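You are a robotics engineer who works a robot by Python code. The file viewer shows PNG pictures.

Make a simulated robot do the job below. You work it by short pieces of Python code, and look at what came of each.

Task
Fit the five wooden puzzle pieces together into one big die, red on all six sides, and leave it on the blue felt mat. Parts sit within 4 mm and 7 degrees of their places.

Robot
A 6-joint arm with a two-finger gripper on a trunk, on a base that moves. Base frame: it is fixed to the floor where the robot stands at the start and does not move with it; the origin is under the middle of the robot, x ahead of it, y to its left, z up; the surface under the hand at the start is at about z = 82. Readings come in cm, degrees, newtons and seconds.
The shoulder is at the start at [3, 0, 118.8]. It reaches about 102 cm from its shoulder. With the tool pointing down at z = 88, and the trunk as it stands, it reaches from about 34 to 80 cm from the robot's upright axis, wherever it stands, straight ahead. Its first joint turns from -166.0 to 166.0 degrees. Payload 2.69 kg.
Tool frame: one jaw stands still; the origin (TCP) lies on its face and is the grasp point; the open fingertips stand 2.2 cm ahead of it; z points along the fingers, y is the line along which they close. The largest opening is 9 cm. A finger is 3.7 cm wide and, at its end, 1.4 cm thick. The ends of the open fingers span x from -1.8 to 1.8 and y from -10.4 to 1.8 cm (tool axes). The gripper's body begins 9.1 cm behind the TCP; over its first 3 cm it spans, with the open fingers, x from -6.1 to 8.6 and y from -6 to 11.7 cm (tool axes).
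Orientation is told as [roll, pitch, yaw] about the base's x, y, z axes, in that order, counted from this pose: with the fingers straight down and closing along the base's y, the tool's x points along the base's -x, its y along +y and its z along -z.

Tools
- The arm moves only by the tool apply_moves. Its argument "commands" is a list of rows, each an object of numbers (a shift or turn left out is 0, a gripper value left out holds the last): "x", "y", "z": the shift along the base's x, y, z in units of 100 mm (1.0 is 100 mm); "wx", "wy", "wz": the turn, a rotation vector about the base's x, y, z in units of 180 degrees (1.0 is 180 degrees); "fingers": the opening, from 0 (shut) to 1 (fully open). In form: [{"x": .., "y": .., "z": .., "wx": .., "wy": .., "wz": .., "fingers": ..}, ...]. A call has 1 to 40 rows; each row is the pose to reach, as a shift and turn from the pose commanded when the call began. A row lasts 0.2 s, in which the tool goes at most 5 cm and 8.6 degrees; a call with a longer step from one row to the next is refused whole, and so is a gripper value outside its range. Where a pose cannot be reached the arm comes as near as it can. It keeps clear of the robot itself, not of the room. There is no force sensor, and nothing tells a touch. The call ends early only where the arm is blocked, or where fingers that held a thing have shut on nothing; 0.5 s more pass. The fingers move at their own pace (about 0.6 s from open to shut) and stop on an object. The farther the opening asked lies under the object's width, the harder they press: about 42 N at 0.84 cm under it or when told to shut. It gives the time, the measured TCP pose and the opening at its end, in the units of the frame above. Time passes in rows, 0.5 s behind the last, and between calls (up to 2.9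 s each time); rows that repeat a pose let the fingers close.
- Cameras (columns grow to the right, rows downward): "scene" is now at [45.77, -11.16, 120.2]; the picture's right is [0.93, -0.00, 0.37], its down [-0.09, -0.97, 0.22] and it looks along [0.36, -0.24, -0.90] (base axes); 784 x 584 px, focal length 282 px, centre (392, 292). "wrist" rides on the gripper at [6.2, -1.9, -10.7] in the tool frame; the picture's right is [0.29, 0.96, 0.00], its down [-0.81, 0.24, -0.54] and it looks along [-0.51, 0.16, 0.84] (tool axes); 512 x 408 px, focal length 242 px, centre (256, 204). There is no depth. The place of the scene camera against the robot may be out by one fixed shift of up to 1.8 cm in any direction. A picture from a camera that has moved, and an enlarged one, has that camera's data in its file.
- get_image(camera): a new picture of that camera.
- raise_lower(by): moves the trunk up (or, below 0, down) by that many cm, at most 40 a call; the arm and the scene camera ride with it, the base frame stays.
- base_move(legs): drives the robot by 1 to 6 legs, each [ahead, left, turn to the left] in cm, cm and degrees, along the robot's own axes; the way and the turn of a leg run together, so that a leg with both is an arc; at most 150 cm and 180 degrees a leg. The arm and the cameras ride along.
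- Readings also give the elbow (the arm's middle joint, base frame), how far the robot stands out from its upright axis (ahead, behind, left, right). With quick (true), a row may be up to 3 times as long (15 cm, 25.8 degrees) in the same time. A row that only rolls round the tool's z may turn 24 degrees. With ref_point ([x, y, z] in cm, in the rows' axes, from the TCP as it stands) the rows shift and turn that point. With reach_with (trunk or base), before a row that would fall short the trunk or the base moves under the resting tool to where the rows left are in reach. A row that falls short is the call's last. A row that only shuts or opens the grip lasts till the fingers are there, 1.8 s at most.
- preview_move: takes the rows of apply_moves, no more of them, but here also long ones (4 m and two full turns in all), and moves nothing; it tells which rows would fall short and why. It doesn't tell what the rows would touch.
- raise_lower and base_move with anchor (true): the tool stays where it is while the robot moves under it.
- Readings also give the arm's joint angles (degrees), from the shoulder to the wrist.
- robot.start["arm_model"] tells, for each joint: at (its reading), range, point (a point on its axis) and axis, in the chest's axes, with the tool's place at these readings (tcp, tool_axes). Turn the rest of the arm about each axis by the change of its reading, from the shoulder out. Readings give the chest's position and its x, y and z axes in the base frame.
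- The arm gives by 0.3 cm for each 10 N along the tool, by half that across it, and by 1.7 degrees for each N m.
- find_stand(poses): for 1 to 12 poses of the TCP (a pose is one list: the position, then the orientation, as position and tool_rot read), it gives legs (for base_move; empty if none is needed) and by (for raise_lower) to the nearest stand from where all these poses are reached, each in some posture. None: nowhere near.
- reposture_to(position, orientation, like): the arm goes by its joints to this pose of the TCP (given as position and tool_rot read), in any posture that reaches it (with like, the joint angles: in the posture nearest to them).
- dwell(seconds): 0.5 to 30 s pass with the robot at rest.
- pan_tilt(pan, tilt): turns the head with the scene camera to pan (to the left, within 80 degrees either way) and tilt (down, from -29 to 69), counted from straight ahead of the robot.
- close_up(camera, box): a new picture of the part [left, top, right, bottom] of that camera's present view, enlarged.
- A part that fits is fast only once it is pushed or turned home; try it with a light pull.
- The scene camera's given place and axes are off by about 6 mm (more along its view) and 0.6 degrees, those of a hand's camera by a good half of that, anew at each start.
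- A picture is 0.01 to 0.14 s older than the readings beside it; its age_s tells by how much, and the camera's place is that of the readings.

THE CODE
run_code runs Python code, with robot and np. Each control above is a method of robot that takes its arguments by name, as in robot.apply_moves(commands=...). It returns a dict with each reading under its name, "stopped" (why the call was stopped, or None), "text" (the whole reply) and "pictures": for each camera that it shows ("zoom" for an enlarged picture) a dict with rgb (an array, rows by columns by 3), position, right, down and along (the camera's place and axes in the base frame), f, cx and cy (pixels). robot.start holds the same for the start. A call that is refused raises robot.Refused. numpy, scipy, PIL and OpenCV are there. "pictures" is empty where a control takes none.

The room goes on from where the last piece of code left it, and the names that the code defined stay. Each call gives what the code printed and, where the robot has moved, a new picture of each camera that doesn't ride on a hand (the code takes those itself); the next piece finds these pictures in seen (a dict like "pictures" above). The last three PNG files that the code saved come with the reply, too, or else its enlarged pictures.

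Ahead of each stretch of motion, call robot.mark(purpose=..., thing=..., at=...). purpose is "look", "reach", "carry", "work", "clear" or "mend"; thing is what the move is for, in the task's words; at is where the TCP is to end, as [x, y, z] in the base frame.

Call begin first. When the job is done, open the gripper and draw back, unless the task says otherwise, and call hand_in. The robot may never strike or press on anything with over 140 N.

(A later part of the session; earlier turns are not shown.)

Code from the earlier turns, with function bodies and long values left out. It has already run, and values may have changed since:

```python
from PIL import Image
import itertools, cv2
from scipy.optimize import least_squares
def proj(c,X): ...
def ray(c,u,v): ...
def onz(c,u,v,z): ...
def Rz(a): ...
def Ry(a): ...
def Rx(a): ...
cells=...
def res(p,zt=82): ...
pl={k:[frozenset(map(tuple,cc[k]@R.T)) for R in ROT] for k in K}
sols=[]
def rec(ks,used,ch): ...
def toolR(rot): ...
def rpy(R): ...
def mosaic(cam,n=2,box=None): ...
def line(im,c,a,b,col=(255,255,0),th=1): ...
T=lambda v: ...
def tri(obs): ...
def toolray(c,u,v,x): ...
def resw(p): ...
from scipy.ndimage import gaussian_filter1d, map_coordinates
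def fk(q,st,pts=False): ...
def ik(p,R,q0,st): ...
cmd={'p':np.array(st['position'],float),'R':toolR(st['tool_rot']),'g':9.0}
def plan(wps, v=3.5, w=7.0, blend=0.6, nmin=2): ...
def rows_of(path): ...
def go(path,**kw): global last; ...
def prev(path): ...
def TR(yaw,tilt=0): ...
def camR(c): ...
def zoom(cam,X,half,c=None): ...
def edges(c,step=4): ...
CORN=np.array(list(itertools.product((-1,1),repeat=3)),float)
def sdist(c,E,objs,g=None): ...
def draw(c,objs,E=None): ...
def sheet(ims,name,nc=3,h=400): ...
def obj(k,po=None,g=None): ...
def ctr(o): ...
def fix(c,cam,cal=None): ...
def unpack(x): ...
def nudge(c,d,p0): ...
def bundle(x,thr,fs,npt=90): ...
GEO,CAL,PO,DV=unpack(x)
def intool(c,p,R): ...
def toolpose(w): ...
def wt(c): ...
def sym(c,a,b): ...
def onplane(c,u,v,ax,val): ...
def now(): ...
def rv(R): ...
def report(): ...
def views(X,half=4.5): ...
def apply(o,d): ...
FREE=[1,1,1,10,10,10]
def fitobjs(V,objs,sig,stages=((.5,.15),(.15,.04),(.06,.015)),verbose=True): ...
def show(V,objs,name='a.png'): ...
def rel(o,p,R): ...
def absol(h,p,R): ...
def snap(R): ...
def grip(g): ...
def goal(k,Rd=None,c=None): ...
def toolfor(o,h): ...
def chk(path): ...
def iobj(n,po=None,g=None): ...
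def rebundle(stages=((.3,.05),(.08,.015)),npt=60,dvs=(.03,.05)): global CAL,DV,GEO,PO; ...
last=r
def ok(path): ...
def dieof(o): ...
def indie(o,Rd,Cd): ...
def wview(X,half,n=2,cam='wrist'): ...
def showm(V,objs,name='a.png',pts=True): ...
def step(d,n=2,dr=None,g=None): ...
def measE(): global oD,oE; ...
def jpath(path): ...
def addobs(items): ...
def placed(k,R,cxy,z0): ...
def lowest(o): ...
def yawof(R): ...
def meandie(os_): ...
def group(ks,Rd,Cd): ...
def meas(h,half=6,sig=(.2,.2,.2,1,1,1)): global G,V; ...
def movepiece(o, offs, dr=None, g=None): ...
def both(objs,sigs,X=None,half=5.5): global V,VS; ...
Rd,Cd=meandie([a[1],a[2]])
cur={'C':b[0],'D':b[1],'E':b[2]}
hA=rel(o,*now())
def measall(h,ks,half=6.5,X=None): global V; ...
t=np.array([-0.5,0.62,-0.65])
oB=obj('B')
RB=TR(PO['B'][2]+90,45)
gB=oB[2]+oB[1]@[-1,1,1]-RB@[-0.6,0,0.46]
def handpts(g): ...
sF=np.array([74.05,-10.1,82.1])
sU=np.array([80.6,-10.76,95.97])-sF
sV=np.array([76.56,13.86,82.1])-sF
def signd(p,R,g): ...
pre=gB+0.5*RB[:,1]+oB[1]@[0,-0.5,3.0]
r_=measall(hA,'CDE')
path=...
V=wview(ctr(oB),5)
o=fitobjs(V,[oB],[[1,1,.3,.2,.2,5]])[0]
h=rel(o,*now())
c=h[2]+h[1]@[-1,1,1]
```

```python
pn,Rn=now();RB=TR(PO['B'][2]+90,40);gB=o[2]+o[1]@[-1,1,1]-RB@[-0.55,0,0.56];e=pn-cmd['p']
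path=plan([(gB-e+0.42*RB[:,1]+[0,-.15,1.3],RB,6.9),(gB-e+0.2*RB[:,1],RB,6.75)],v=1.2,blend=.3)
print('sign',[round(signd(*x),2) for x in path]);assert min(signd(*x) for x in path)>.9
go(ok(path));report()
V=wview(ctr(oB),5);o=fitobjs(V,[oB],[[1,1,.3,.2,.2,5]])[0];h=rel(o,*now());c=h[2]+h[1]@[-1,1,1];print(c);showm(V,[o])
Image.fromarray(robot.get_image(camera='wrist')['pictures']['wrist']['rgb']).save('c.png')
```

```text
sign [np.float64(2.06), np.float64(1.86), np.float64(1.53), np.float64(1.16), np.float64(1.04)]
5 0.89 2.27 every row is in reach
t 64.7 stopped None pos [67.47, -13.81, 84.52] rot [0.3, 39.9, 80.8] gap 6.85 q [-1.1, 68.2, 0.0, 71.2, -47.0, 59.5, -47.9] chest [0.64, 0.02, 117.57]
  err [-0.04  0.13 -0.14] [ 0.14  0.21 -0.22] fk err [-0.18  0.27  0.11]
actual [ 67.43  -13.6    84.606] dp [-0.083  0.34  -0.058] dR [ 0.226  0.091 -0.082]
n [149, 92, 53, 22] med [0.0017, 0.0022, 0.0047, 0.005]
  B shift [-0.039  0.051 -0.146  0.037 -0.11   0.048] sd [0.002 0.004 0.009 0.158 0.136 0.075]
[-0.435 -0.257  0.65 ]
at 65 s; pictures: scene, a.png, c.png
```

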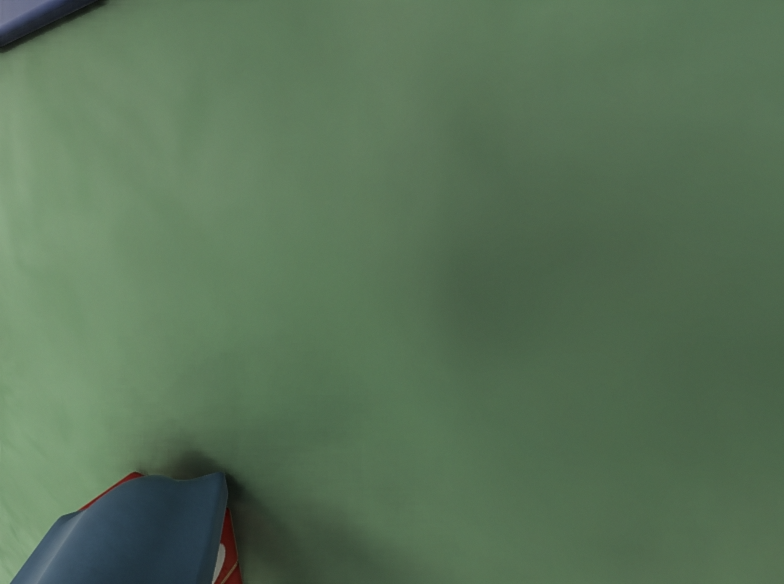

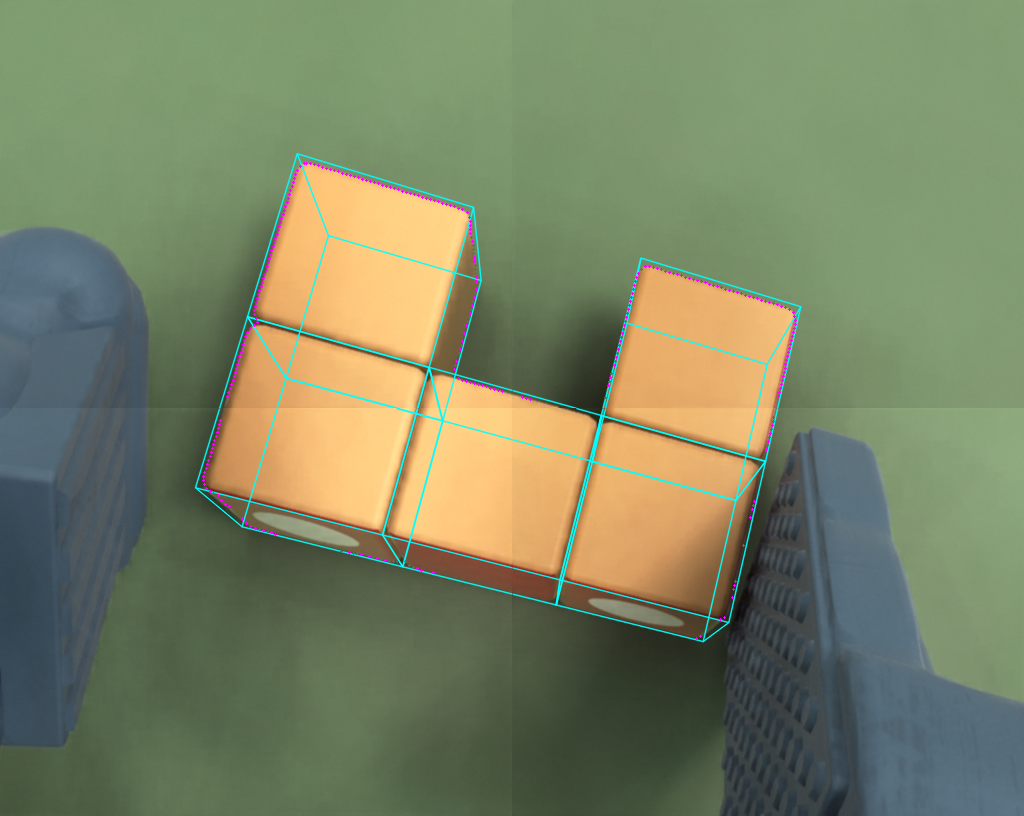

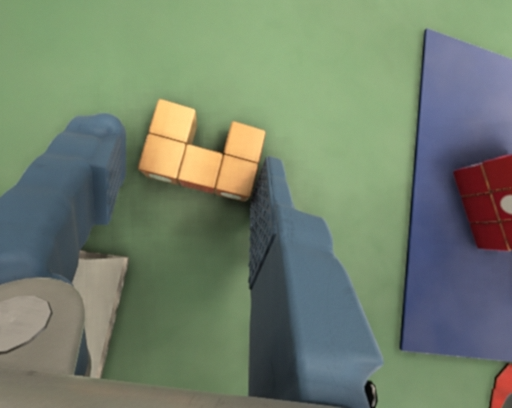

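```python
p=cmd['p']+oB[1]@[0.12,-0.2,0]
go([(p,cmd['R'],6.4),(p,cmd['R'],5.35)]);report()
V=wview(ctr(oB),5);o=fitobjs(V,[o],[FREE])[0];hB=rel(o,*now());print(hB[2]+hB[1]@[-1,1,1],oB[1].T@rv(o[1]@oB[1].T));showm(V,[o])
```

```text
t 65.5 stopped None pos [67.4, -13.85, 84.7] rot [0.3, 39.9, 80.8] gap 5.83 q [-0.9, 68.4, 0.0, 70.7, -47.0, 59.6, -48.3] chest [0.6, 0.05, 117.57]
  err [-0.2   0.31  0.04] [ 0.14  0.21 -0.22] fk err [-0.1   0.28  0.15]
actual [ 67.534 -13.865  84.6  ] dp [-0.066  0.291 -0.063] dR [ 0.106  0.119 -0.08 ]
n [139, 117, 2, 0] med [0.0018, 0.0014, 0.0101]
  B shift [-0.169 -0.24   0.02   0.328 -0.18   0.654] sd [0.004 0.008 0.015 0.37  0.226 0.116]
[-0.371  0.041  0.664] [ 0.407 -0.227  0.702]
at 66 s; pictures: scene, a.png
```

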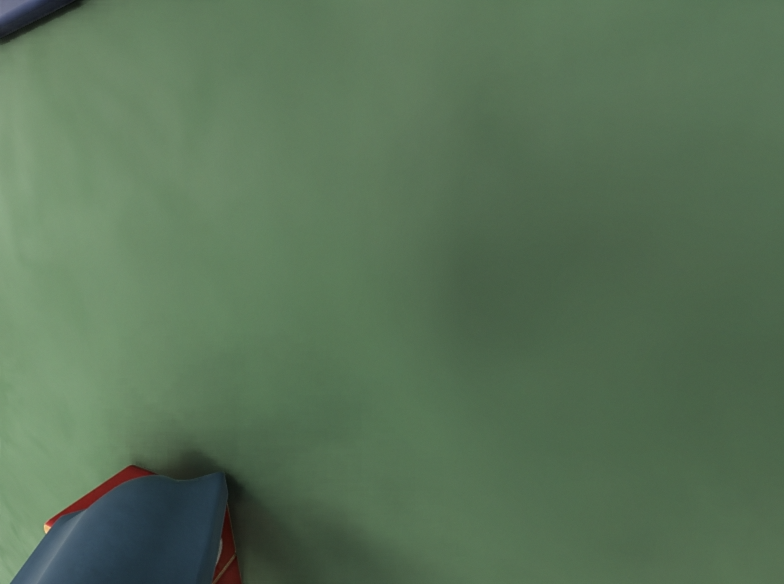

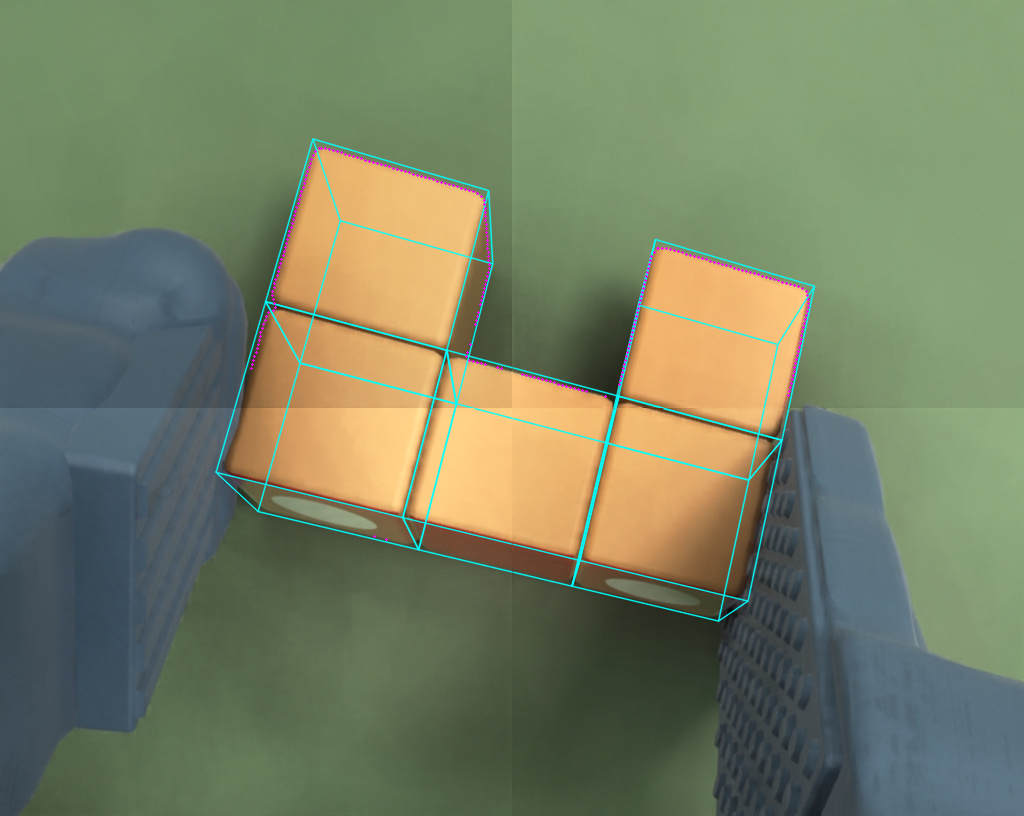

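```python
Rd,Cd=meandie([cur['A'],cur['D']]);Cd[2]=GEO['zm']+3;print(yawof(Rd),Cd)
gl=goal('B',Rd,Cd)
for tilt in(-45,-40,-35):
    Rf=TR(yawof(Rd)-180,tilt);pf=gl[2]+gl[1]@[-1,1,-1]-Rf@[0.5,0,0.6]
    for d in([0,0,0],[2.5,0,0.3],[3,0,4]):
        print(tilt,d,ik(pf+Rd@d,Rf,[0,50,0,120,-90,40,160],last))
tB=placed('B',Rz(35-90)@Rx(90),[60,-32.5],GEO['zt'])
p,R=toolfor(tB,hB);print(p,rpy(R))
path=plan([(cmd['p']+[-1.2,-1.5,4.0],None,None,1.8),(p+[0,0,3.5],R,None),(p+[0,0,.45],R,None,1.6)],w=7.8,blend=.4)
print('sign',min(signd(*x) for x in path))
def died(p,R,g):
    X=np.vstack([handpts(g),[(x,y,-9.1) for x in np.linspace(-6.1,8.6,8) for y in np.linspace(-6,11.7,9)],[(x,y,2.2) for x in(-1.6,1.6) for y in(0,1.8)],[(-4.3,8.6,-5.4)]])
    return np.linalg.norm(np.maximum(np.abs((X@R.T+p-Cd)@Rd)-3,0),axis=1).min()
print('die',min(died(*x) for x in path));jpath(path);ok(path)
```

```text
108.68557824016878 [ 48.549 -15.633  85.278]
-45 [0, 0, 0] (array([ -5.517,  47.019,   0.   , 124.398, -94.565,  43.637, 168.015]), np.float64(2.9565101665168444e-12))
-45 [2.5, 0, 0.3] (array([ -8.89 ,  46.382,   0.   , 125.382, -91.562,  44.148, 168.478]), np.float64(1.4965484520621085e-11))
-45 [3, 0, 4] (array([ -9.57 ,  40.849,   0.   , 126.981, -86.85 ,  44.323, 162.839]), np.float64(3.728890672621213e-14))
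-40 [0, 0, 0] (array([ -3.404,  45.114,   0.   , 124.358, -92.574,  38.313, 163.677]), np.float64(3.0821484439770714e-10))
-40 [2.5, 0, 0.3] (array([ -6.721,  44.418,   0.   , 125.488, -89.837,  38.916, 164.352]), np.float64(1.0576734338217989e-11))
-40 [3, 0, 4] (array([ -7.392,  38.927,   0.   , 126.906, -84.181,  39.269, 157.912]), np.float64(2.964666417485746e-14))
-35 [0, 0, 0] (array([ -1.184,  43.505,   0.   , 124.022, -89.246,  33.109, 158.071]), np.float64(2.2630506607424804e-11))
-35 [2.5, 0, 0.3] (array([ -4.433,  42.741,   0.   , 125.308, -86.894,  33.778, 159.06 ]), np.float64(3.244472109904406e-14))
-35 [3, 0, 4] (array([ -5.092,  37.308,   0.   , 126.567, -80.15 ,  34.408, 151.691]), np.float64(3.8385079276850385e-14))
[ 56.876 -31.083  86.122] [  1.212 -49.676  34.435]
sign 2.0076256570158044
die 6.428454920893391
max step [ 4.  3.  4. 16.  6. 15.] end [  47.   61.   93.   75.   52. -146.] min pitch 26.0
19 1.69 7.58 every row is in reach
at 66 s; pictures: scene
```

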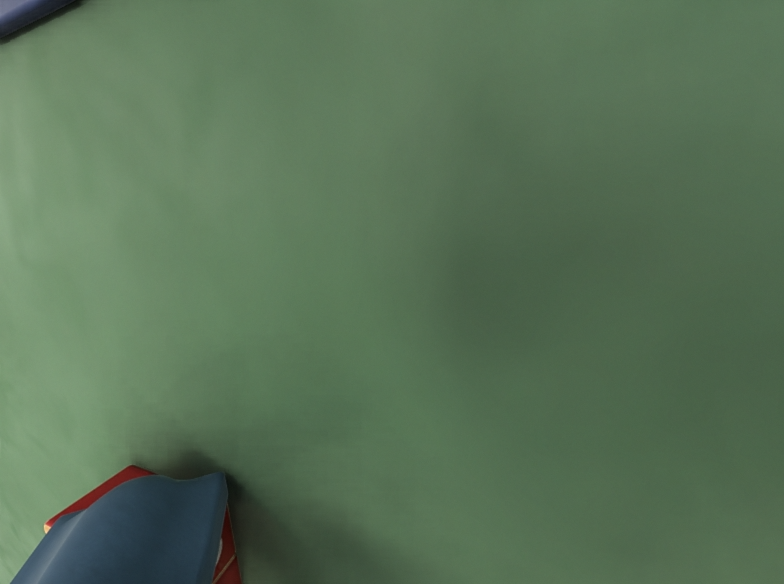

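```python
robot.mark(purpose='carry',thing='last puzzle piece, first quarter turn, stood on its legs beside the mat',at=p.tolist())
go(path);report()
o=absol(hB,*now());V=wview(ctr(o),5);o=fitobjs(V,[o],[FREE])[0];print('low',lowest(o)-GEO['zt'],rv(o[1]@tB[1].T),ctr(o)-ctr(tB));showm(V,[o])
```

```text
t 69.8 stopped None pos [56.67, -31.16, 86.57] rot [1.1, -49.8, 34.4] gap 5.83 q [46.9, 60.3, 0.0, 94.3, 76.1, 51.4, -146.3] chest [0.33, -0.26, 117.7]
  err [-0.21 -0.08 -0.  ] [ 0.01 -0.14 -0.12] fk err [-0.23  0.12  0.31]
actual [ 56.784 -30.94   86.586] dp [-0.092  0.142  0.014] dR [-0.052 -0.141 -0.044]
n [132, 97, 28, 42] med [0.0052, 0.0038, 0.0024, 0.007]
  B shift [ 0.036  0.02  -0.004 -0.215  0.88   0.704] sd [0.009 0.006 0.004 0.157 0.226 0.258]
low 0.44511507889437496 [-0.267  0.739  0.661] [-0.053  0.158  0.469]
at 70 s; pictures: scene, a.png
```

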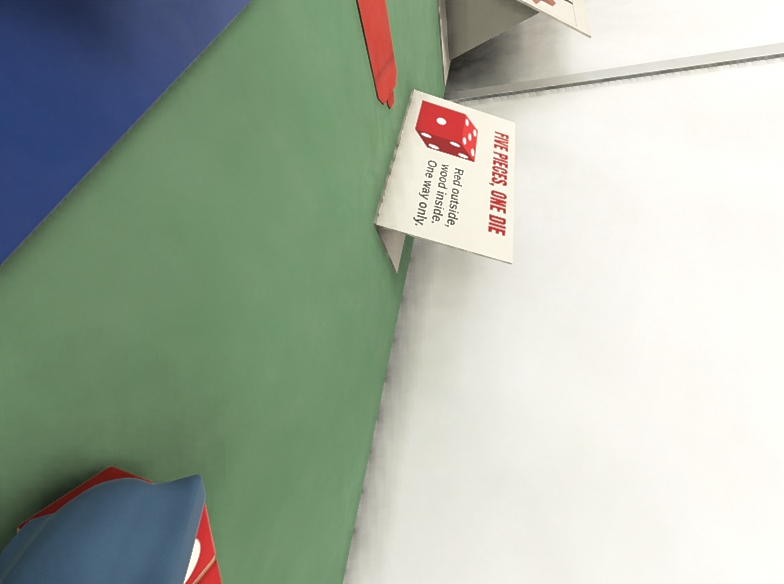

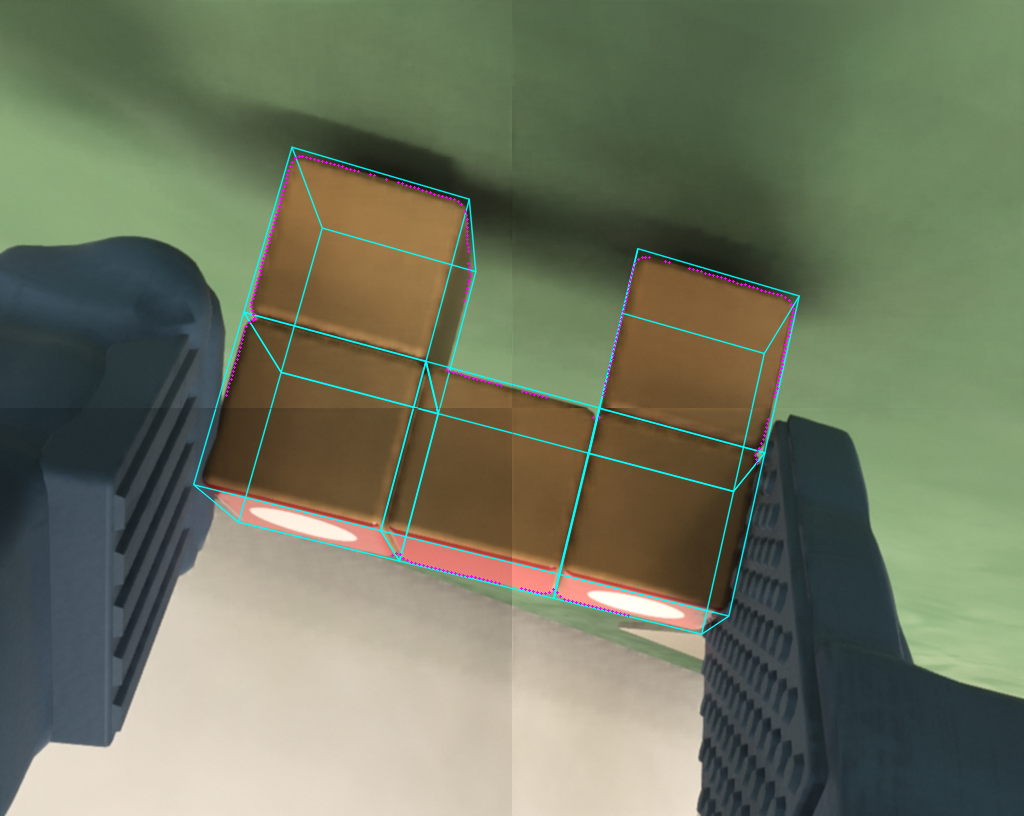

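```python
step([0,0,-0.44],2);report();grip(8.0)
V=wview(ctr(o),5);oB=fitobjs(V,[placed('B',Rz(35.5-90)@Rx(90),ctr(o)[:2],GEO['zt'])],[[1,1,.3,.2,.2,5]])[0]
yaw=yawof(oB[1])+90;assert abs(yaw-35.5)<3
RB=TR(yaw,50);gB=oB[2]+oB[1]@[-1,1,-1]-RB@[0.5,0,0.68];ty=RB[:,1];print(yaw,gB)
path=plan([(cmd['p']+0.7*ty+[0,0,.5],None,None,1.2),(cmd['p']+0.8*ty+[0,0,2.2],TR(yaw,-38),None,2),(gB+0.8*ty+[0,0,2.2],TR(yaw,35),None),(gB+0.6*ty,RB,None,1.5)],w=7.8,blend=.4)
print('die',min(died(*x) for x in path));jpath(path);ok(path)
robot.mark(purpose='reach',thing='last puzzle piece, new grip for the second quarter turn',at=gB.tolist())
go(path);report()
V=wview(ctr(oB),5);o=fitobjs(V,[oB],[[1,1,.3,.2,.2,5]])[0];h=rel(o,*now());c=h[2]+h[1]@[-1,1,-1];print(c);showm(V,[o])
```

```text
t 70.6 stopped None pos [56.85, -31.15, 86.18] rot [1.0, -49.8, 34.4] gap 5.83 q [46.9, 60.9, 0.0, 94.1, 76.5, 51.2, -146.8] chest [0.33, -0.25, 117.7]
  err [-0.03 -0.07  0.05] [-0.04 -0.18 -0.2 ] fk err [-0.25  0.12  0.21]
actual [ 56.854 -30.948  86.079] dp [-0.022  0.135 -0.053] dR [-0.013 -0.188 -0.101]
t 71.1 stopped None pos [57.0, -31.12, 86.03] rot [1.3, -49.8, 34.3] gap 7.95 q [46.8, 61.0, 0.0, 93.9, 76.4, 51.3, -146.7] chest [0.34, -0.26, 117.7]
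  err [ 0.12 -0.04 -0.1 ] [ 0.12 -0.07 -0.07] fk err [-0.13  0.17  0.19]
n [139, 97, 55, 52] med [0.0045, 0.0065, 0.001, 0.0039]
  B shift [ 0.081 -0.047  0.003 -0.029  0.262 -0.249] sd [0.009 0.005 0.003 0.099 0.134 0.216]
35.25091543341485 [ 59.81  -28.875  86.035]
die 7.104975458820532
max step [ 3.  6.  8. 16.  9. 17.] end [ 14.  81.  44. -36.  92. -38.] min pitch 33.0
15 1.04 7.8 every row is in reach
t 74.7 stopped None pos [59.49, -28.22, 85.81] rot [0.3, 49.9, 35.0] gap 7.95 q [14.0, 80.4, 0.0, 46.0, -35.3, 91.2, -37.4] chest [0.54, -0.15, 117.6]
  err [ 0.03  0.16 -0.22] [ 0.22  0.03 -0.48] fk err [-0.18  0.21 -0.01]
actual [ 59.32  -28.325  85.797] dp [-0.144  0.06  -0.238] dR [ 0.054  0.141 -0.299]
n [121, 89, 53, 53] med [0.0021, 0.0013, 0.0034, 0.0023]
  B shift [-0.174 -0.239 -0.131  0.229 -0.379 -0.158] sd [0.004 0.006 0.011 0.108 0.107 0.086]
[ 0.716 -0.834  0.76 ]
at 75 s; pictures: scene, a.png
```

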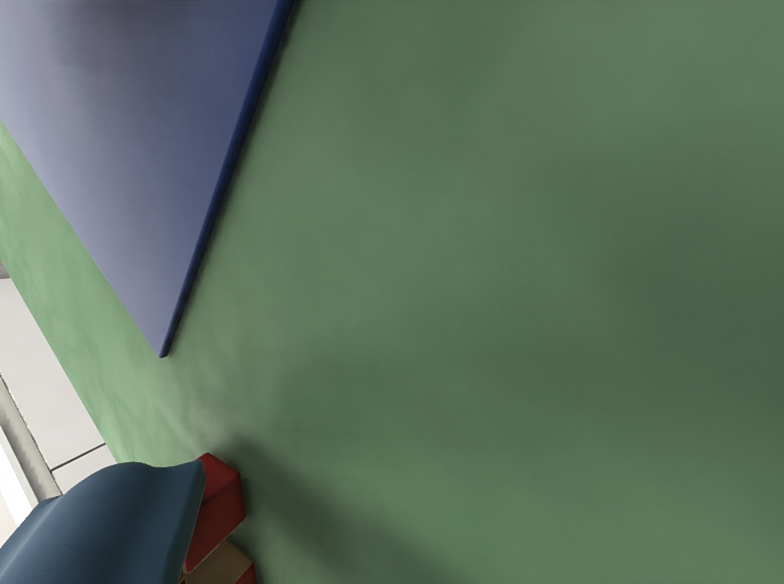

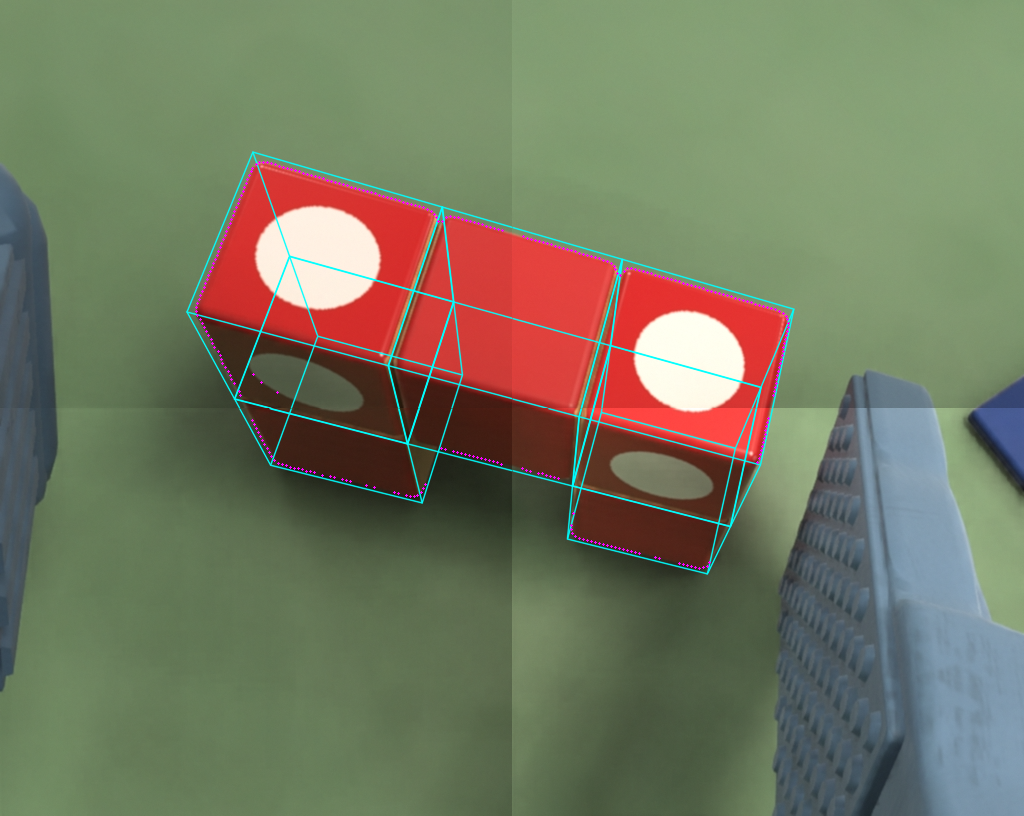

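```python
R=cmd['R'];p=cmd['p'];d=R@[0.2,-0.76,0.08]
go([(p+d*.6,R,7.4),(p+d,R,6.7),(p+d,R,5.35)]);report()
V=wview(ctr(o),5);o2=fitobjs(V,[o],[FREE])[0];hB=rel(o2,*now());print(hB[2]+hB[1]@[-1,1,-1]);showm(V,[o2])
pf,Rf=toolfor(goal('B',Rd,Cd),hB);print(pf,rpy(Rf))
mid=TR(-15,10)
path=plan([(cmd['p']+[0,0,4.0],None,None,1.8),([60.5,-19,93.5],mid,None),(pf+Rd@[4.5,0,3.0],Rf,None),(pf+Rd@[2.7,0,0.7],Rf,None,1.4)],w=7.8,blend=.5)
def pieced(p,R,g):
    o=absol(hB,p,R);X=np.vstack([(np.array(ce)*2.0+CORN)@o[1].T+o[2] for ce in cells['B']]);return np.linalg.norm(np.maximum(np.abs((X-Cd)@Rd)-3,0),axis=1).min()
print('die',[round(float(min(died(*x),pieced(*x))),1) for x in path]);print('sign',min(signd(*x) for x in path));jpath(path);ok(path+[(pf,Rf,5.35)])
```

```text
t 76.9 stopped None pos [59.54, -29.04, 85.91] rot [-0.4, 50.0, 35.2] gap 5.85 q [14.4, 80.7, 0.0, 45.1, -36.0, 91.2, -38.0] chest [0.54, -0.15, 117.6]
  err [-0.21  0.08 -0.23] [-0.21 -0.15  0.26] fk err [-0.26  0.19  0.03]
actual [ 59.695 -28.968  85.829] dp [-0.053  0.147 -0.308] dR [-0.223 -0.144  0.17 ]
n [83, 77, 68, 51] med [0.0009, 0.0008, 0.002, 0.0011]
  B shift [ 0.114  0.178 -0.017 -0.263 -0.413  0.549] sd [0.005 0.008 0.018 0.161 0.137 0.099]
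[0.52  0.021 0.635]
[ 50.406 -11.834  89.098] [  0.288 -39.591 -71.41 ]
die [7.9, 8.1, 8.5, 9.6, 9.9, 8.8, 7.8, 7.1, 6.8, 6.9, 6.9, 6.2, 4.8, 3.5, 2.5, 1.6, 0.8, 0.9, 0.8, 0.9, 0.8, 0.0, 0.0, 0.0]
sign 10.955430055552625
max step [ 4.  4.  8. 18.  9. 26.] end [ -7.  44. 126. -89.  39. 164.] min pitch 22.0
25 2.79 7.59 every row is in reach
at 77 s; pictures: scene, a.png
```

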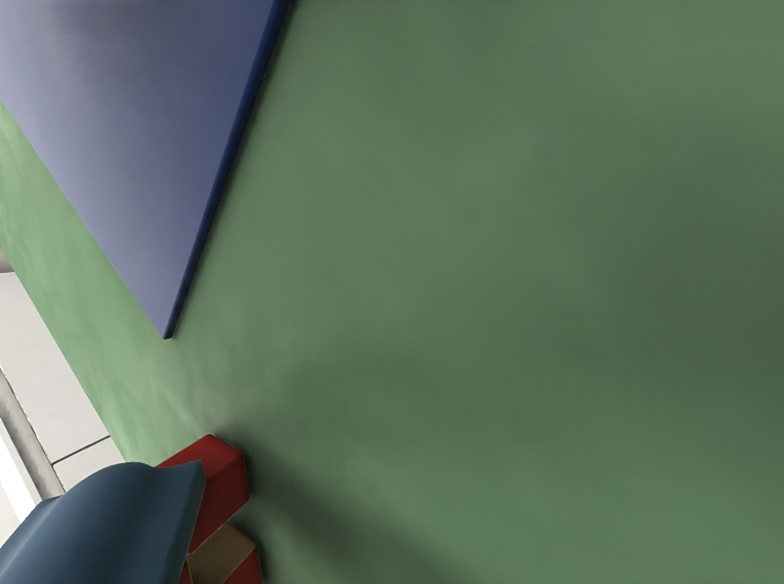

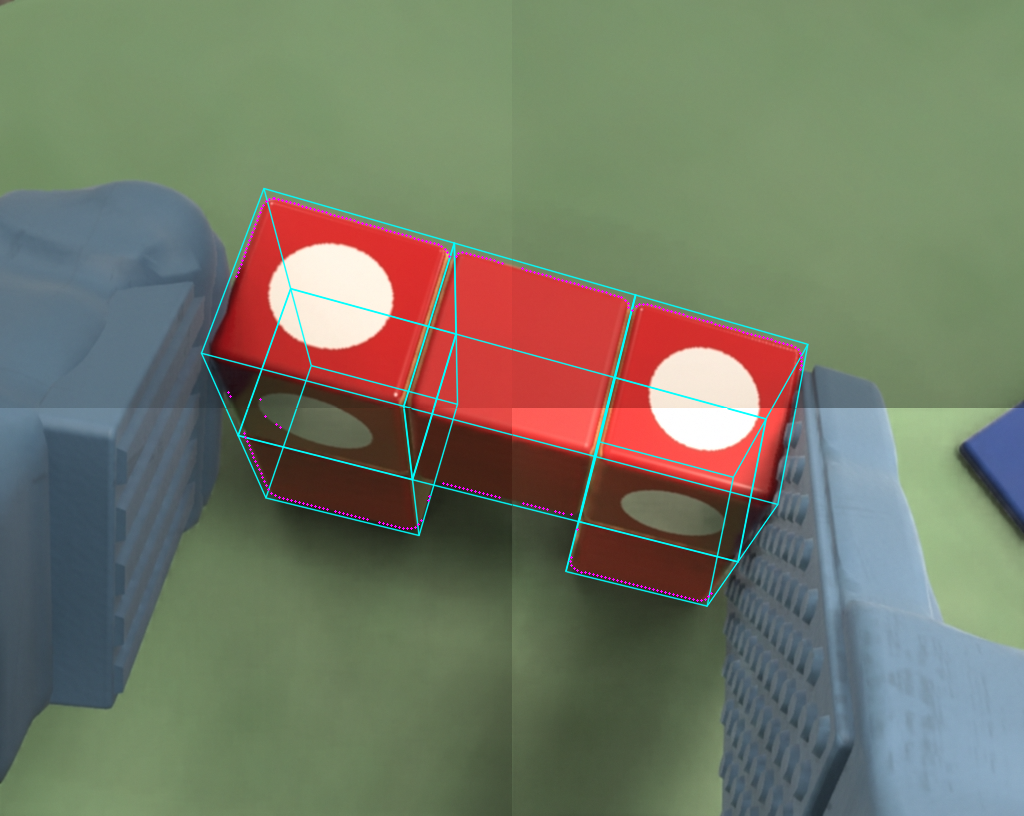

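```python
path=plan([(cmd['p']+[0,0,4.0],None,None,1.8),([61,-18,94],mid,None),(pf+Rd@[5.5,-0.3,3.5],Rf,None),(pf+Rd@[2.8,0,0.8],Rf,None,1.3)],w=6.8,blend=.5)
jpath(path);ok(path)
robot.mark(purpose='carry',thing='last puzzle piece, red side up, into the top of the die',at=pf.tolist())
go(path);report()
G=group('ACDE',Rd,Cd)
oB=absol(hB,*now())
V=wview(Cd+Rd@[2,0,1],5.5);VS=wview(Cd+Rd@[0,0,2],5,2,'scene')
a=fitobjs(V,[oB,G],[[.2,.2,.2,1,1,1],[1,1,.3,.2,.2,3]]);print(indie(a[0],*a[1][1:]))
b=fitobjs(VS,[oB,G],[[.2,.2,.2,1,1,1],[1,1,.3,.2,.2,3]]);print(indie(b[0],*b[1][1:]))
showm(V,a,'a.png');showm(V,[],'b.png',False);showm(VS,[],'c.png')
```

```text
max step [ 4.  3.  7. 16.  8. 23.] end [ -7.  43. 126. -89.  39. 164.] min pitch 23.0
27 1.63 6.75 every row is in reach
t 83.4 stopped None pos [49.41, -9.04, 89.87] rot [-0.2, -39.7, -71.0] gap 5.85 q [-7.2, 43.4, 0.0, 125.9, -88.6, 38.7, 163.2] chest [0.32, 0.1, 117.61]
  err [-0.1   0.14 -0.03] [-0.22  0.32  0.1 ] fk err [-0.27  0.2   0.12]
actual [49.427 -9.147 89.834] dp [-0.082  0.035 -0.064] dR [-0.161  0.396  0.177]
n [34, 24, 97, 52] med [0.0039, 0.0034, 0.004, 0.0038]
  B shift [-0.017  0.005 -0.002 -0.086 -0.012  0.018] sd [0.019 0.04  0.014 0.565 0.343 0.508]
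  ACDE shift [-0.072 -0.015 -0.081  0.002  0.023  0.864] sd [0.013 0.018 0.012 0.186 0.146 0.322]
(array([ 2.852, -0.042,  0.837]), array([ 0.423,  0.117, -0.669]))
n [194, 76, 98, 69] med [0.0018, 0.0092, 0.0026, 0.007]
  B shift [0. 0. 0. 0. 0. 0.] sd [0.2 0.2 0.2 1.  1.  1. ]
  ACDE shift [0.254 0.065 0.039 0.246 0.323 0.392] sd [0.004 0.005 0.007 0.108 0.102 0.08 ]
(array([2.887, 0.319, 0.696]), array([ 0.199,  0.36 , -0.217]))
at 83 s; pictures: scene, a.png, b.png, c.png
```

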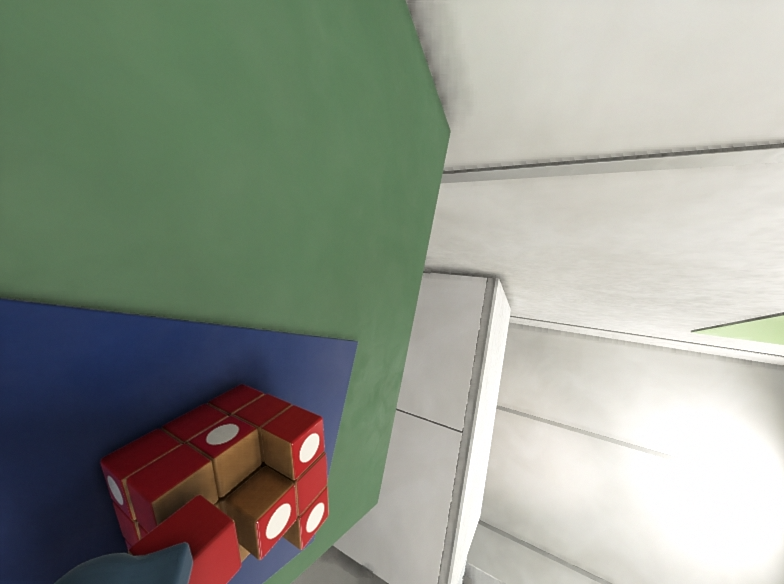

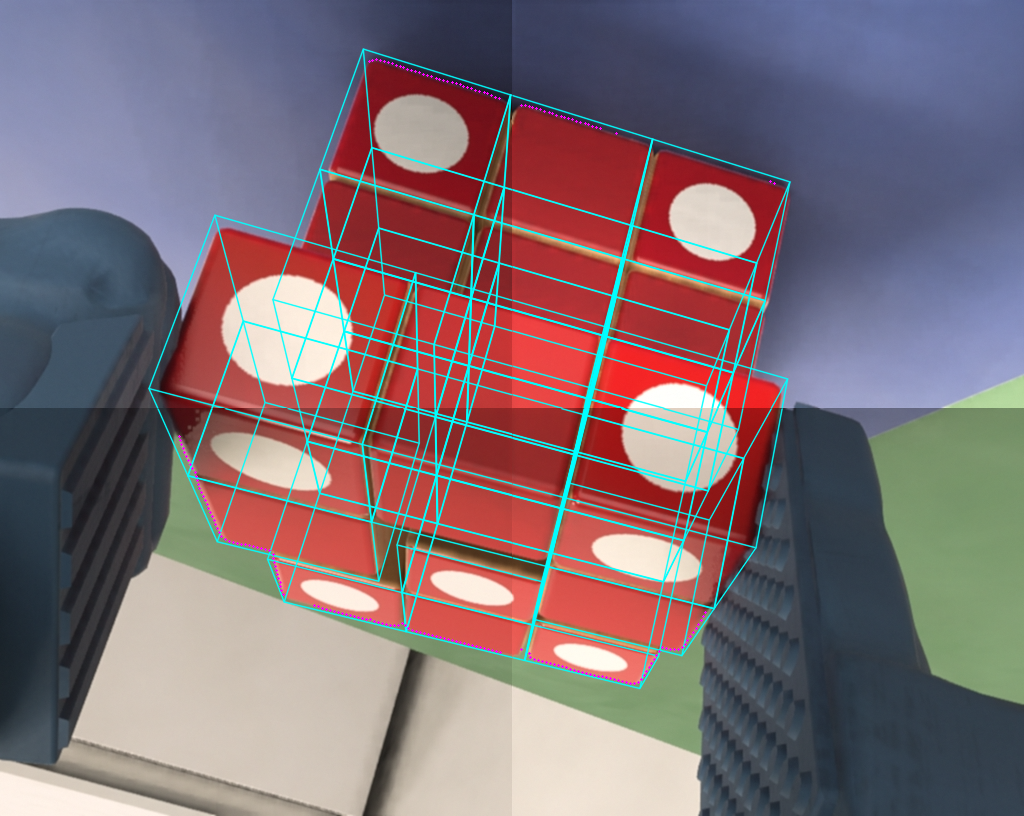

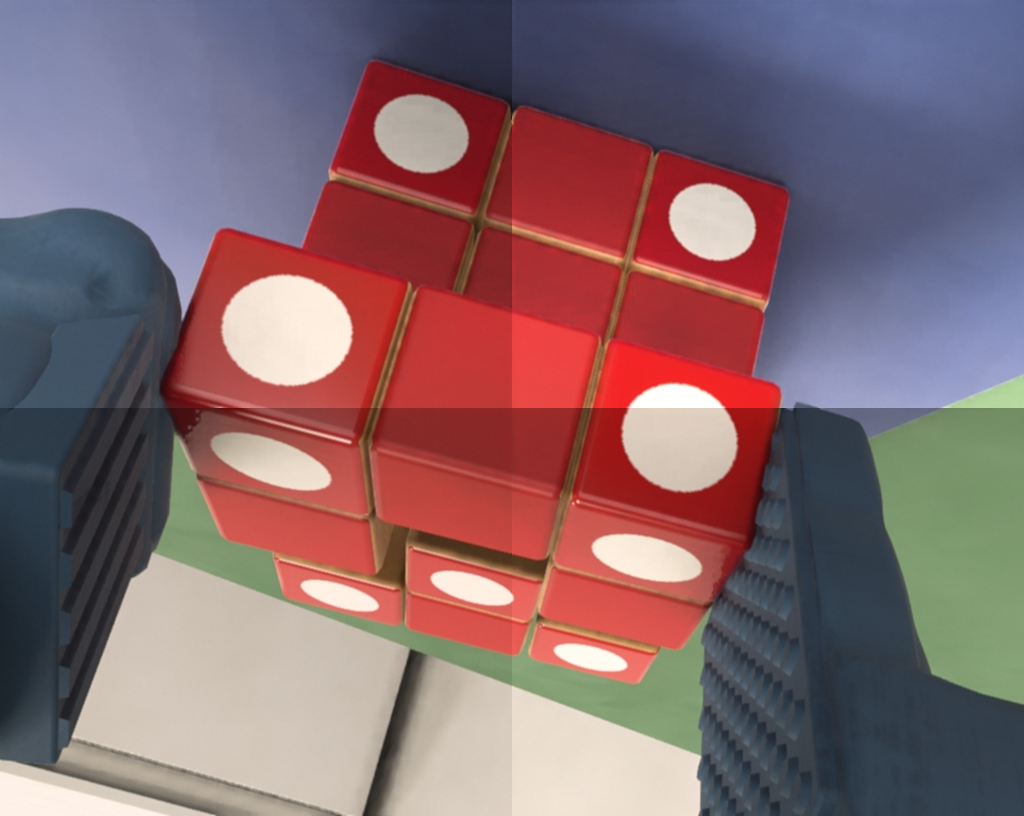

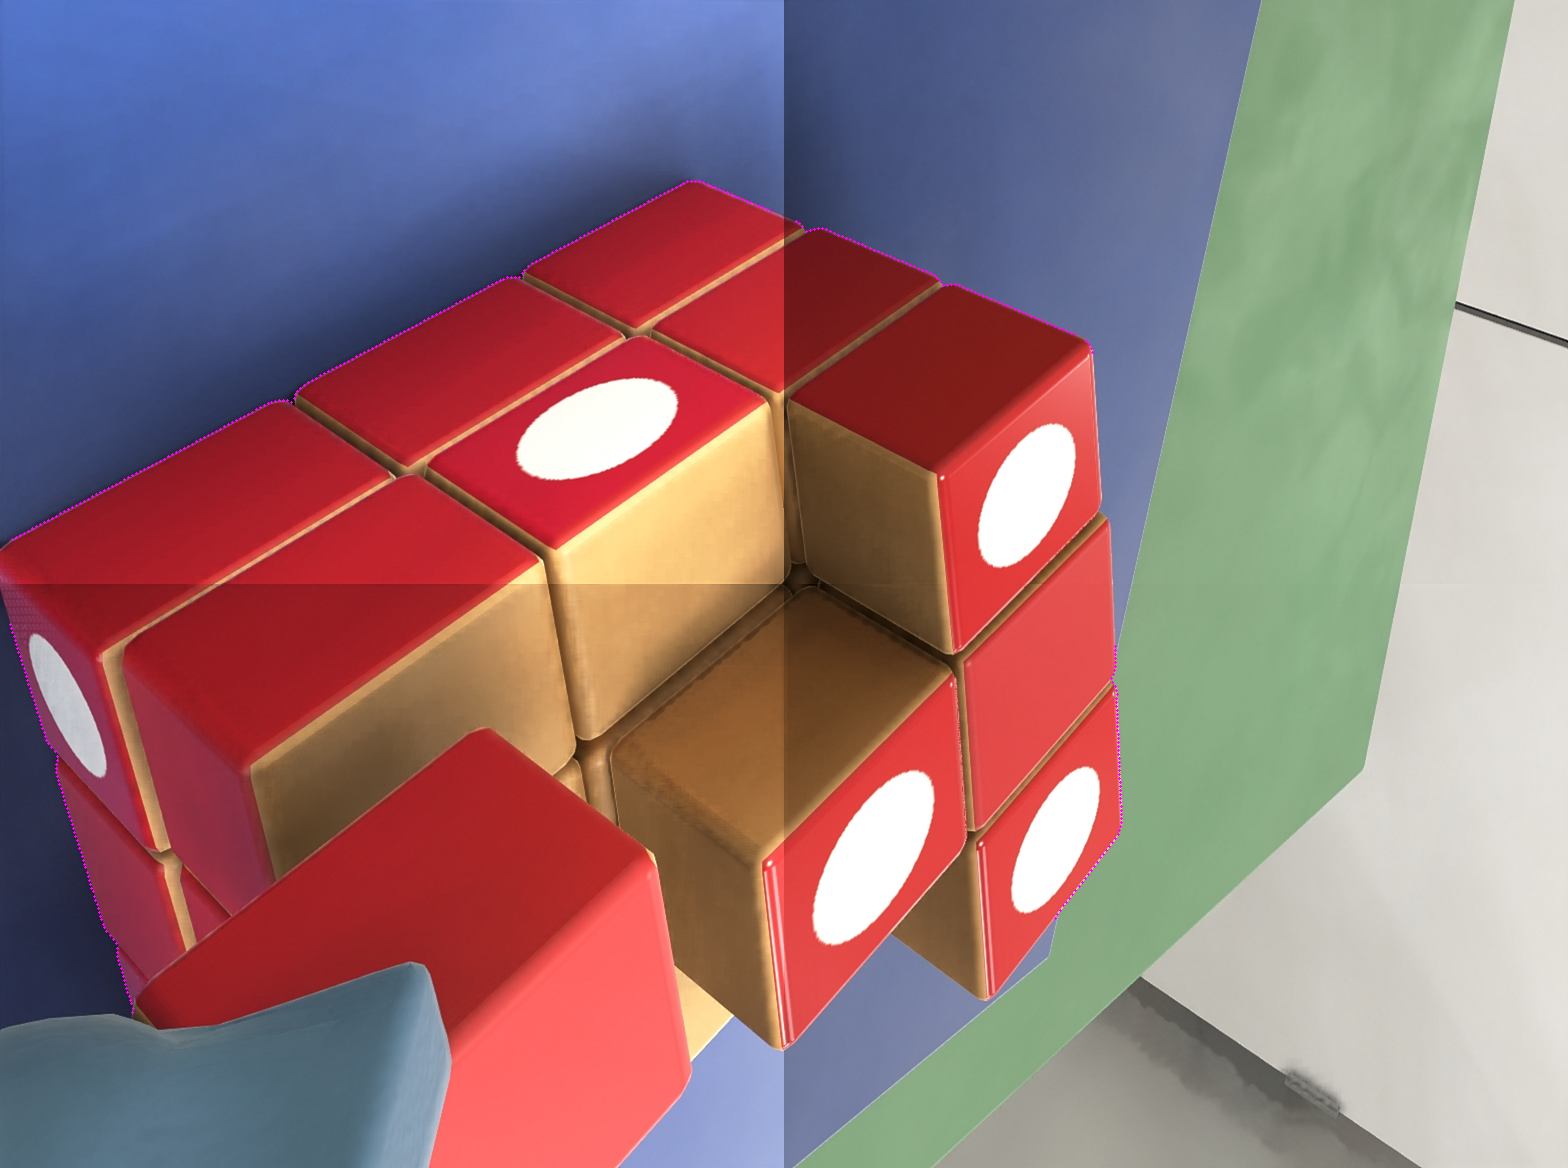

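```python
def edges(c,step=4):
    im=cv2.GaussianBlur(c['rgb'].astype(np.float32),(0,0),1.0)
    s=(im[...,0]-im[...,1])/(im.sum(2)+1)
    m=((s>0.05)&(im[...,0]>im[...,2])).astype(np.uint8);m=cv2.morphologyEx(m,cv2.MORPH_OPEN,np.ones((3,3)))
    cs,_=cv2.findContours(m,cv2.RETR_LIST,cv2.CHAIN_APPROX_NONE)
    cs=[x[::step,0] for x in cs if len(x)>60]
    c['pip']=np.zeros((0,2))
    if not cs:return np.zeros((0,2))
    P=np.vstack(cs).astype(float);H,W=m.shape
    P=P[(P[:,0]>8)&(P[:,0]<W-9)&(P[:,1]>8)&(P[:,1]<H-9)]
    mb=cv2.GaussianBlur(m.astype(np.float32),(0,0),2.5);gy,gx=np.gradient(mb)
    ii=P.astype(int);n=-np.c_[gx[ii[:,1],ii[:,0]],gy[ii[:,1],ii[:,0]]];n/=np.linalg.norm(n,axis=1,keepdims=True)+1e-9
    ts=np.arange(-4,4.01,.25);Q=P[:,None]+ts[None,:,None]*n[:,None]
    V=np.stack([map_coordinates(im[...,i],[Q[...,1],Q[...,0]],order=1) for i in range(3)],-1)
    o=V[:,-1];green=(o[:,1]>o[:,0]*1.1)&(o[:,1]>o[:,2]*1.1);mat=(o[:,2]>o[:,1]*1.15)&((o[:,2]-o[:,1])>1.9*(o[:,1]-o[:,0]))
    ch=V[...,0]-np.where(~mat[:,None],V[...,1],V[...,2])
    a=np.clip((ch-ch[:,-1:])/(ch[:,:1]-ch[:,-1:]+1e-6),0,1);t=-4+a.mean(1)*8
    P=P+t[:,None]*n;c['pip']=P[~green&~mat&(o.min(1)>110)]
    return P[green|mat]
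PIPS=[((1,1,1),2,1),((1,-1,1),2,1),((-1,1,1),2,1),((-1,-1,1),2,1),((0,0,1),2,1),((1,1,1),0,1),((1,-1,1),0,1),((1,1,-1),0,1),((1,-1,-1),0,1),((0,-1,0),1,-1)]+[((x,1,z),1,1) for x in(-1,1) for z in(-1,0,1)]
def pdist(c,P,objs,rp):
    best=np.full(len(P),9.)
    D=c['along']+np.outer((P[:,0]-c['cx'])/c['f'],c['right'])+np.outer((P[:,1]-c['cy'])/c['f'],c['down'])
    for o in objs:
        R,C=dieof(o)
        for ce,ax,sg in PIPS:
            if ce not in pl[o[0]][sols[0][o[0]]]:continue
            n=R[:,ax]*sg;X=C+R@(np.array(ce)*2.0)+n*1.0
            if (c['position']-X)@n<1:continue
            Y=c['position']+D*(((X-c['position'])@n)/(D@n))[:,None];d=np.linalg.norm(Y-X,axis=1)-rp
            best=np.where(np.abs(d)<np.abs(best),d,best)
    return best
def fit2(V,objs,sig,common,rp0=0.6,stages=((.35,.12),(.15,.04),(.07,.015))):
    sig=np.array(sig,float);n=len(objs);x=np.zeros(6*n+4);C=[fix(z,cam) for cam,z,E in V]
    def cu(x):return [apply(o,d+np.r_[x[-4:-1],0,0,0]*cm) for o,d,cm in zip(objs,x[:6*n].reshape(-1,6),common)]
    for thr,fs in stages:
        se=[];sp=[]
        for c,(cam,z,E) in zip(C,V):
            if len(E):E=E[np.abs(sdist(c,E,cu(x)))<thr]
            P=z['pip']
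            if len(P):P=P[np.abs(pdist(c,P,cu(x),rp0+x[-1]))<thr*1.5]
            se.append(E[::max(1,len(E)//100)]);sp.append(P[::max(1,len(P)//120)])
        def rs(x):
            ob=cu(x);d=np.concatenate([sdist(c,E,ob) for c,E in zip(C,se) if len(E)]+[pdist(c,P,ob,rp0+x[-1]) for c,P in zip(C,sp) if len(P)])
            return np.r_[np.sign(d)*fs*np.sqrt(np.log1p((d/fs)**2))/.025,x[:6*n]/sig.ravel(),x[-4:]/[.3,.3,.3,.05]]
        f=least_squares(rs,x,max_nfev=8,x_scale=1.0);x=f.x
    print('n',[len(e) for e in se],[len(e) for e in sp],'pip r',round(rp0+x[-1],3),'common',x[-4:-1],'med',np.median(np.abs(f.fun[:-6*n-4]))*.025)
    return cu(x)
def cellpos(o,ce):R,C=dieof(o);return C+R@np.array(ce,float)
def measB():
    global V,res_
    V=wview(Cd+Rd@[2,0,1],5.2)
    res_=fit2(V,[absol(hB,*now())]+[cur[k] for k in 'CADE'],[[.2,.2,.2,1,1,1]]+[[.1,.1,.06,.3,.3,1]]*4,[0,1,1,1,1])
    for x in res_:print(x[0],*indie(x,Rd,Cd))
    print('notch mouth minus middle cube front',Rd.T@(cellpos(res_[0],[-1,0,2])-cellpos(res_[1],[1,0,2])),'B in C',*indie(res_[0],*dieof(res_[1])))
    showm(V,[],'b.png',False)
measB();showm(V,res_)
```

```text
n [137, 131, 101, 76] [153, 79, 151, 153] pip r 0.607 common [-0.028 -0.093 -0.086] med 0.004264878614604355
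B [2.841 0.08  0.757] [ 0.504 -0.05   0.156]
C [-0.172  0.055 -0.139] [-0.056  0.287 -1.643]
A [-0.11   0.019 -0.147] [-0.019  0.266  0.2  ]
D [-0.089  0.045 -0.121] [0.037 0.024 0.546]
E [-0.017  0.014 -0.095] [-0.01   0.061  0.578]
notch mouth minus middle cube front [1.038 0.076 0.903] B in C [3.03  0.167 0.92 ] [ 0.559 -0.33   1.801]
at 83 s; pictures: b.png, a.png
```

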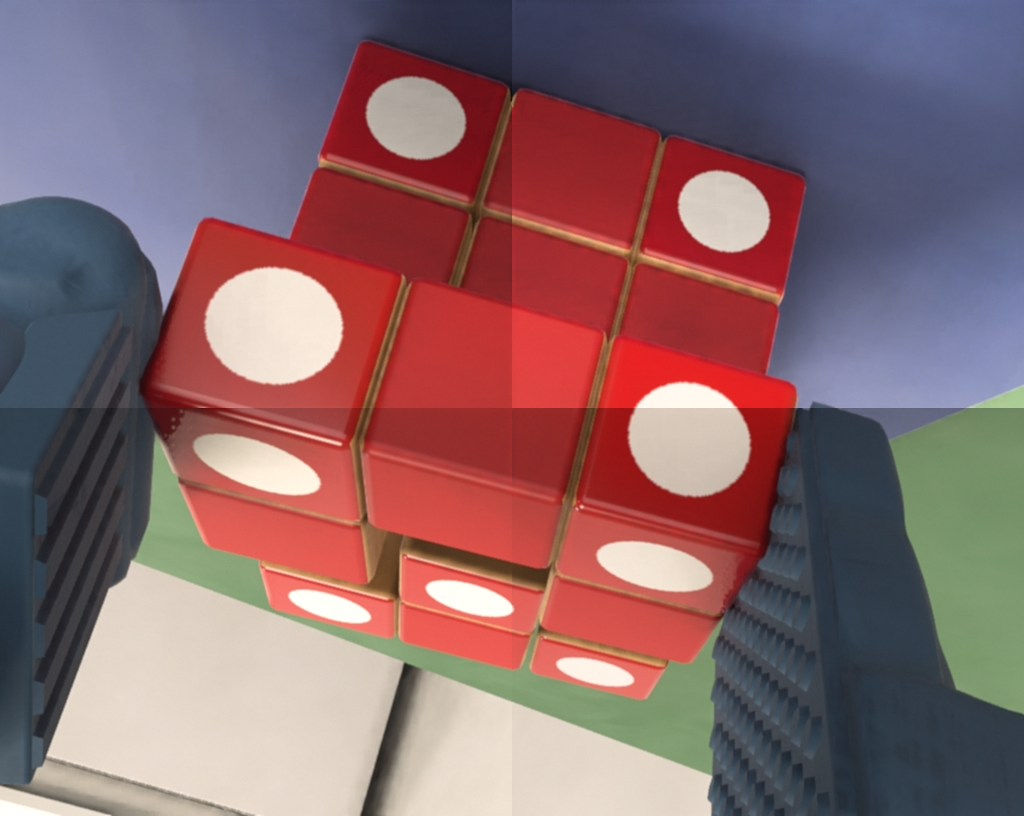

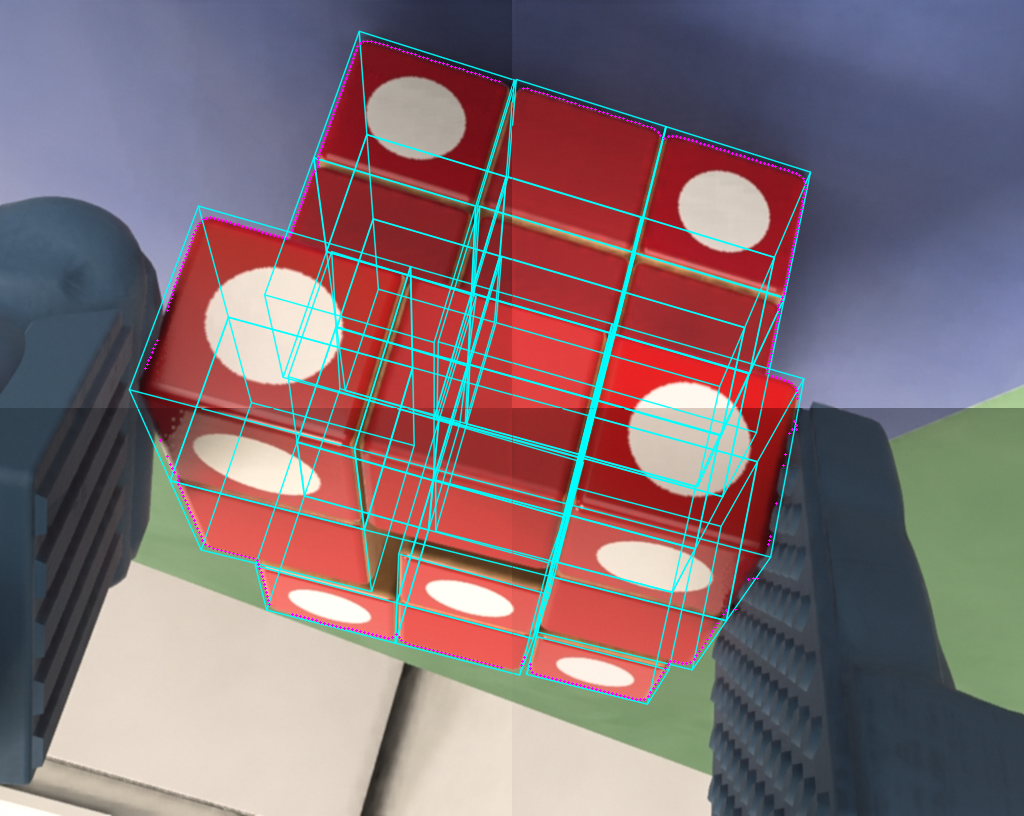

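```python
for x in res_[1:]:cur[x[0]]=x
t=np.array([-0.8,-0.1,-0.62])
movepiece(res_[0],[t*.35,t*.8,t],[-0.4,0,-0.7]);report();measB()
```

```text
t 84.2 stopped None pos [49.77, -9.92, 89.28] rot [1.0, -39.7, -72.8] gap 5.85 q [-6.1, 44.4, 0.0, 125.4, -90.4, 38.5, 165.4] chest [0.34, 0.09, 117.61]
  err [-0.11  0.02 -0.02] [-0.06 -0.18 -0.24] fk err [-0.37  0.18  0.08]
actual [49.84  -9.873 89.148] dp [-0.042  0.065 -0.151] dR [ 0.059 -0.137 -0.201]
n [123, 131, 66, 76] [147, 90, 124, 143] pip r 0.608 common [ 0.142  0.055 -0.056] med 0.003979230590859151
B [ 2.083 -0.073  0.022] [-0.524 -0.036 -0.859]
C [-0.149 -0.101 -0.187] [-0.102  0.201 -1.698]
A [-0.124 -0.14  -0.208] [-0.005  0.502  0.081]
D [-0.093 -0.109 -0.192] [ 0.026 -0.069  0.551]
E [ 0.005 -0.144 -0.14 ] [-0.039  0.076  0.507]
notch mouth minus middle cube front [0.259 0.115 0.213] B in C [2.254 0.152 0.222] [-0.42  -0.244  0.838]
at 84 s; pictures: scene, b.png
```

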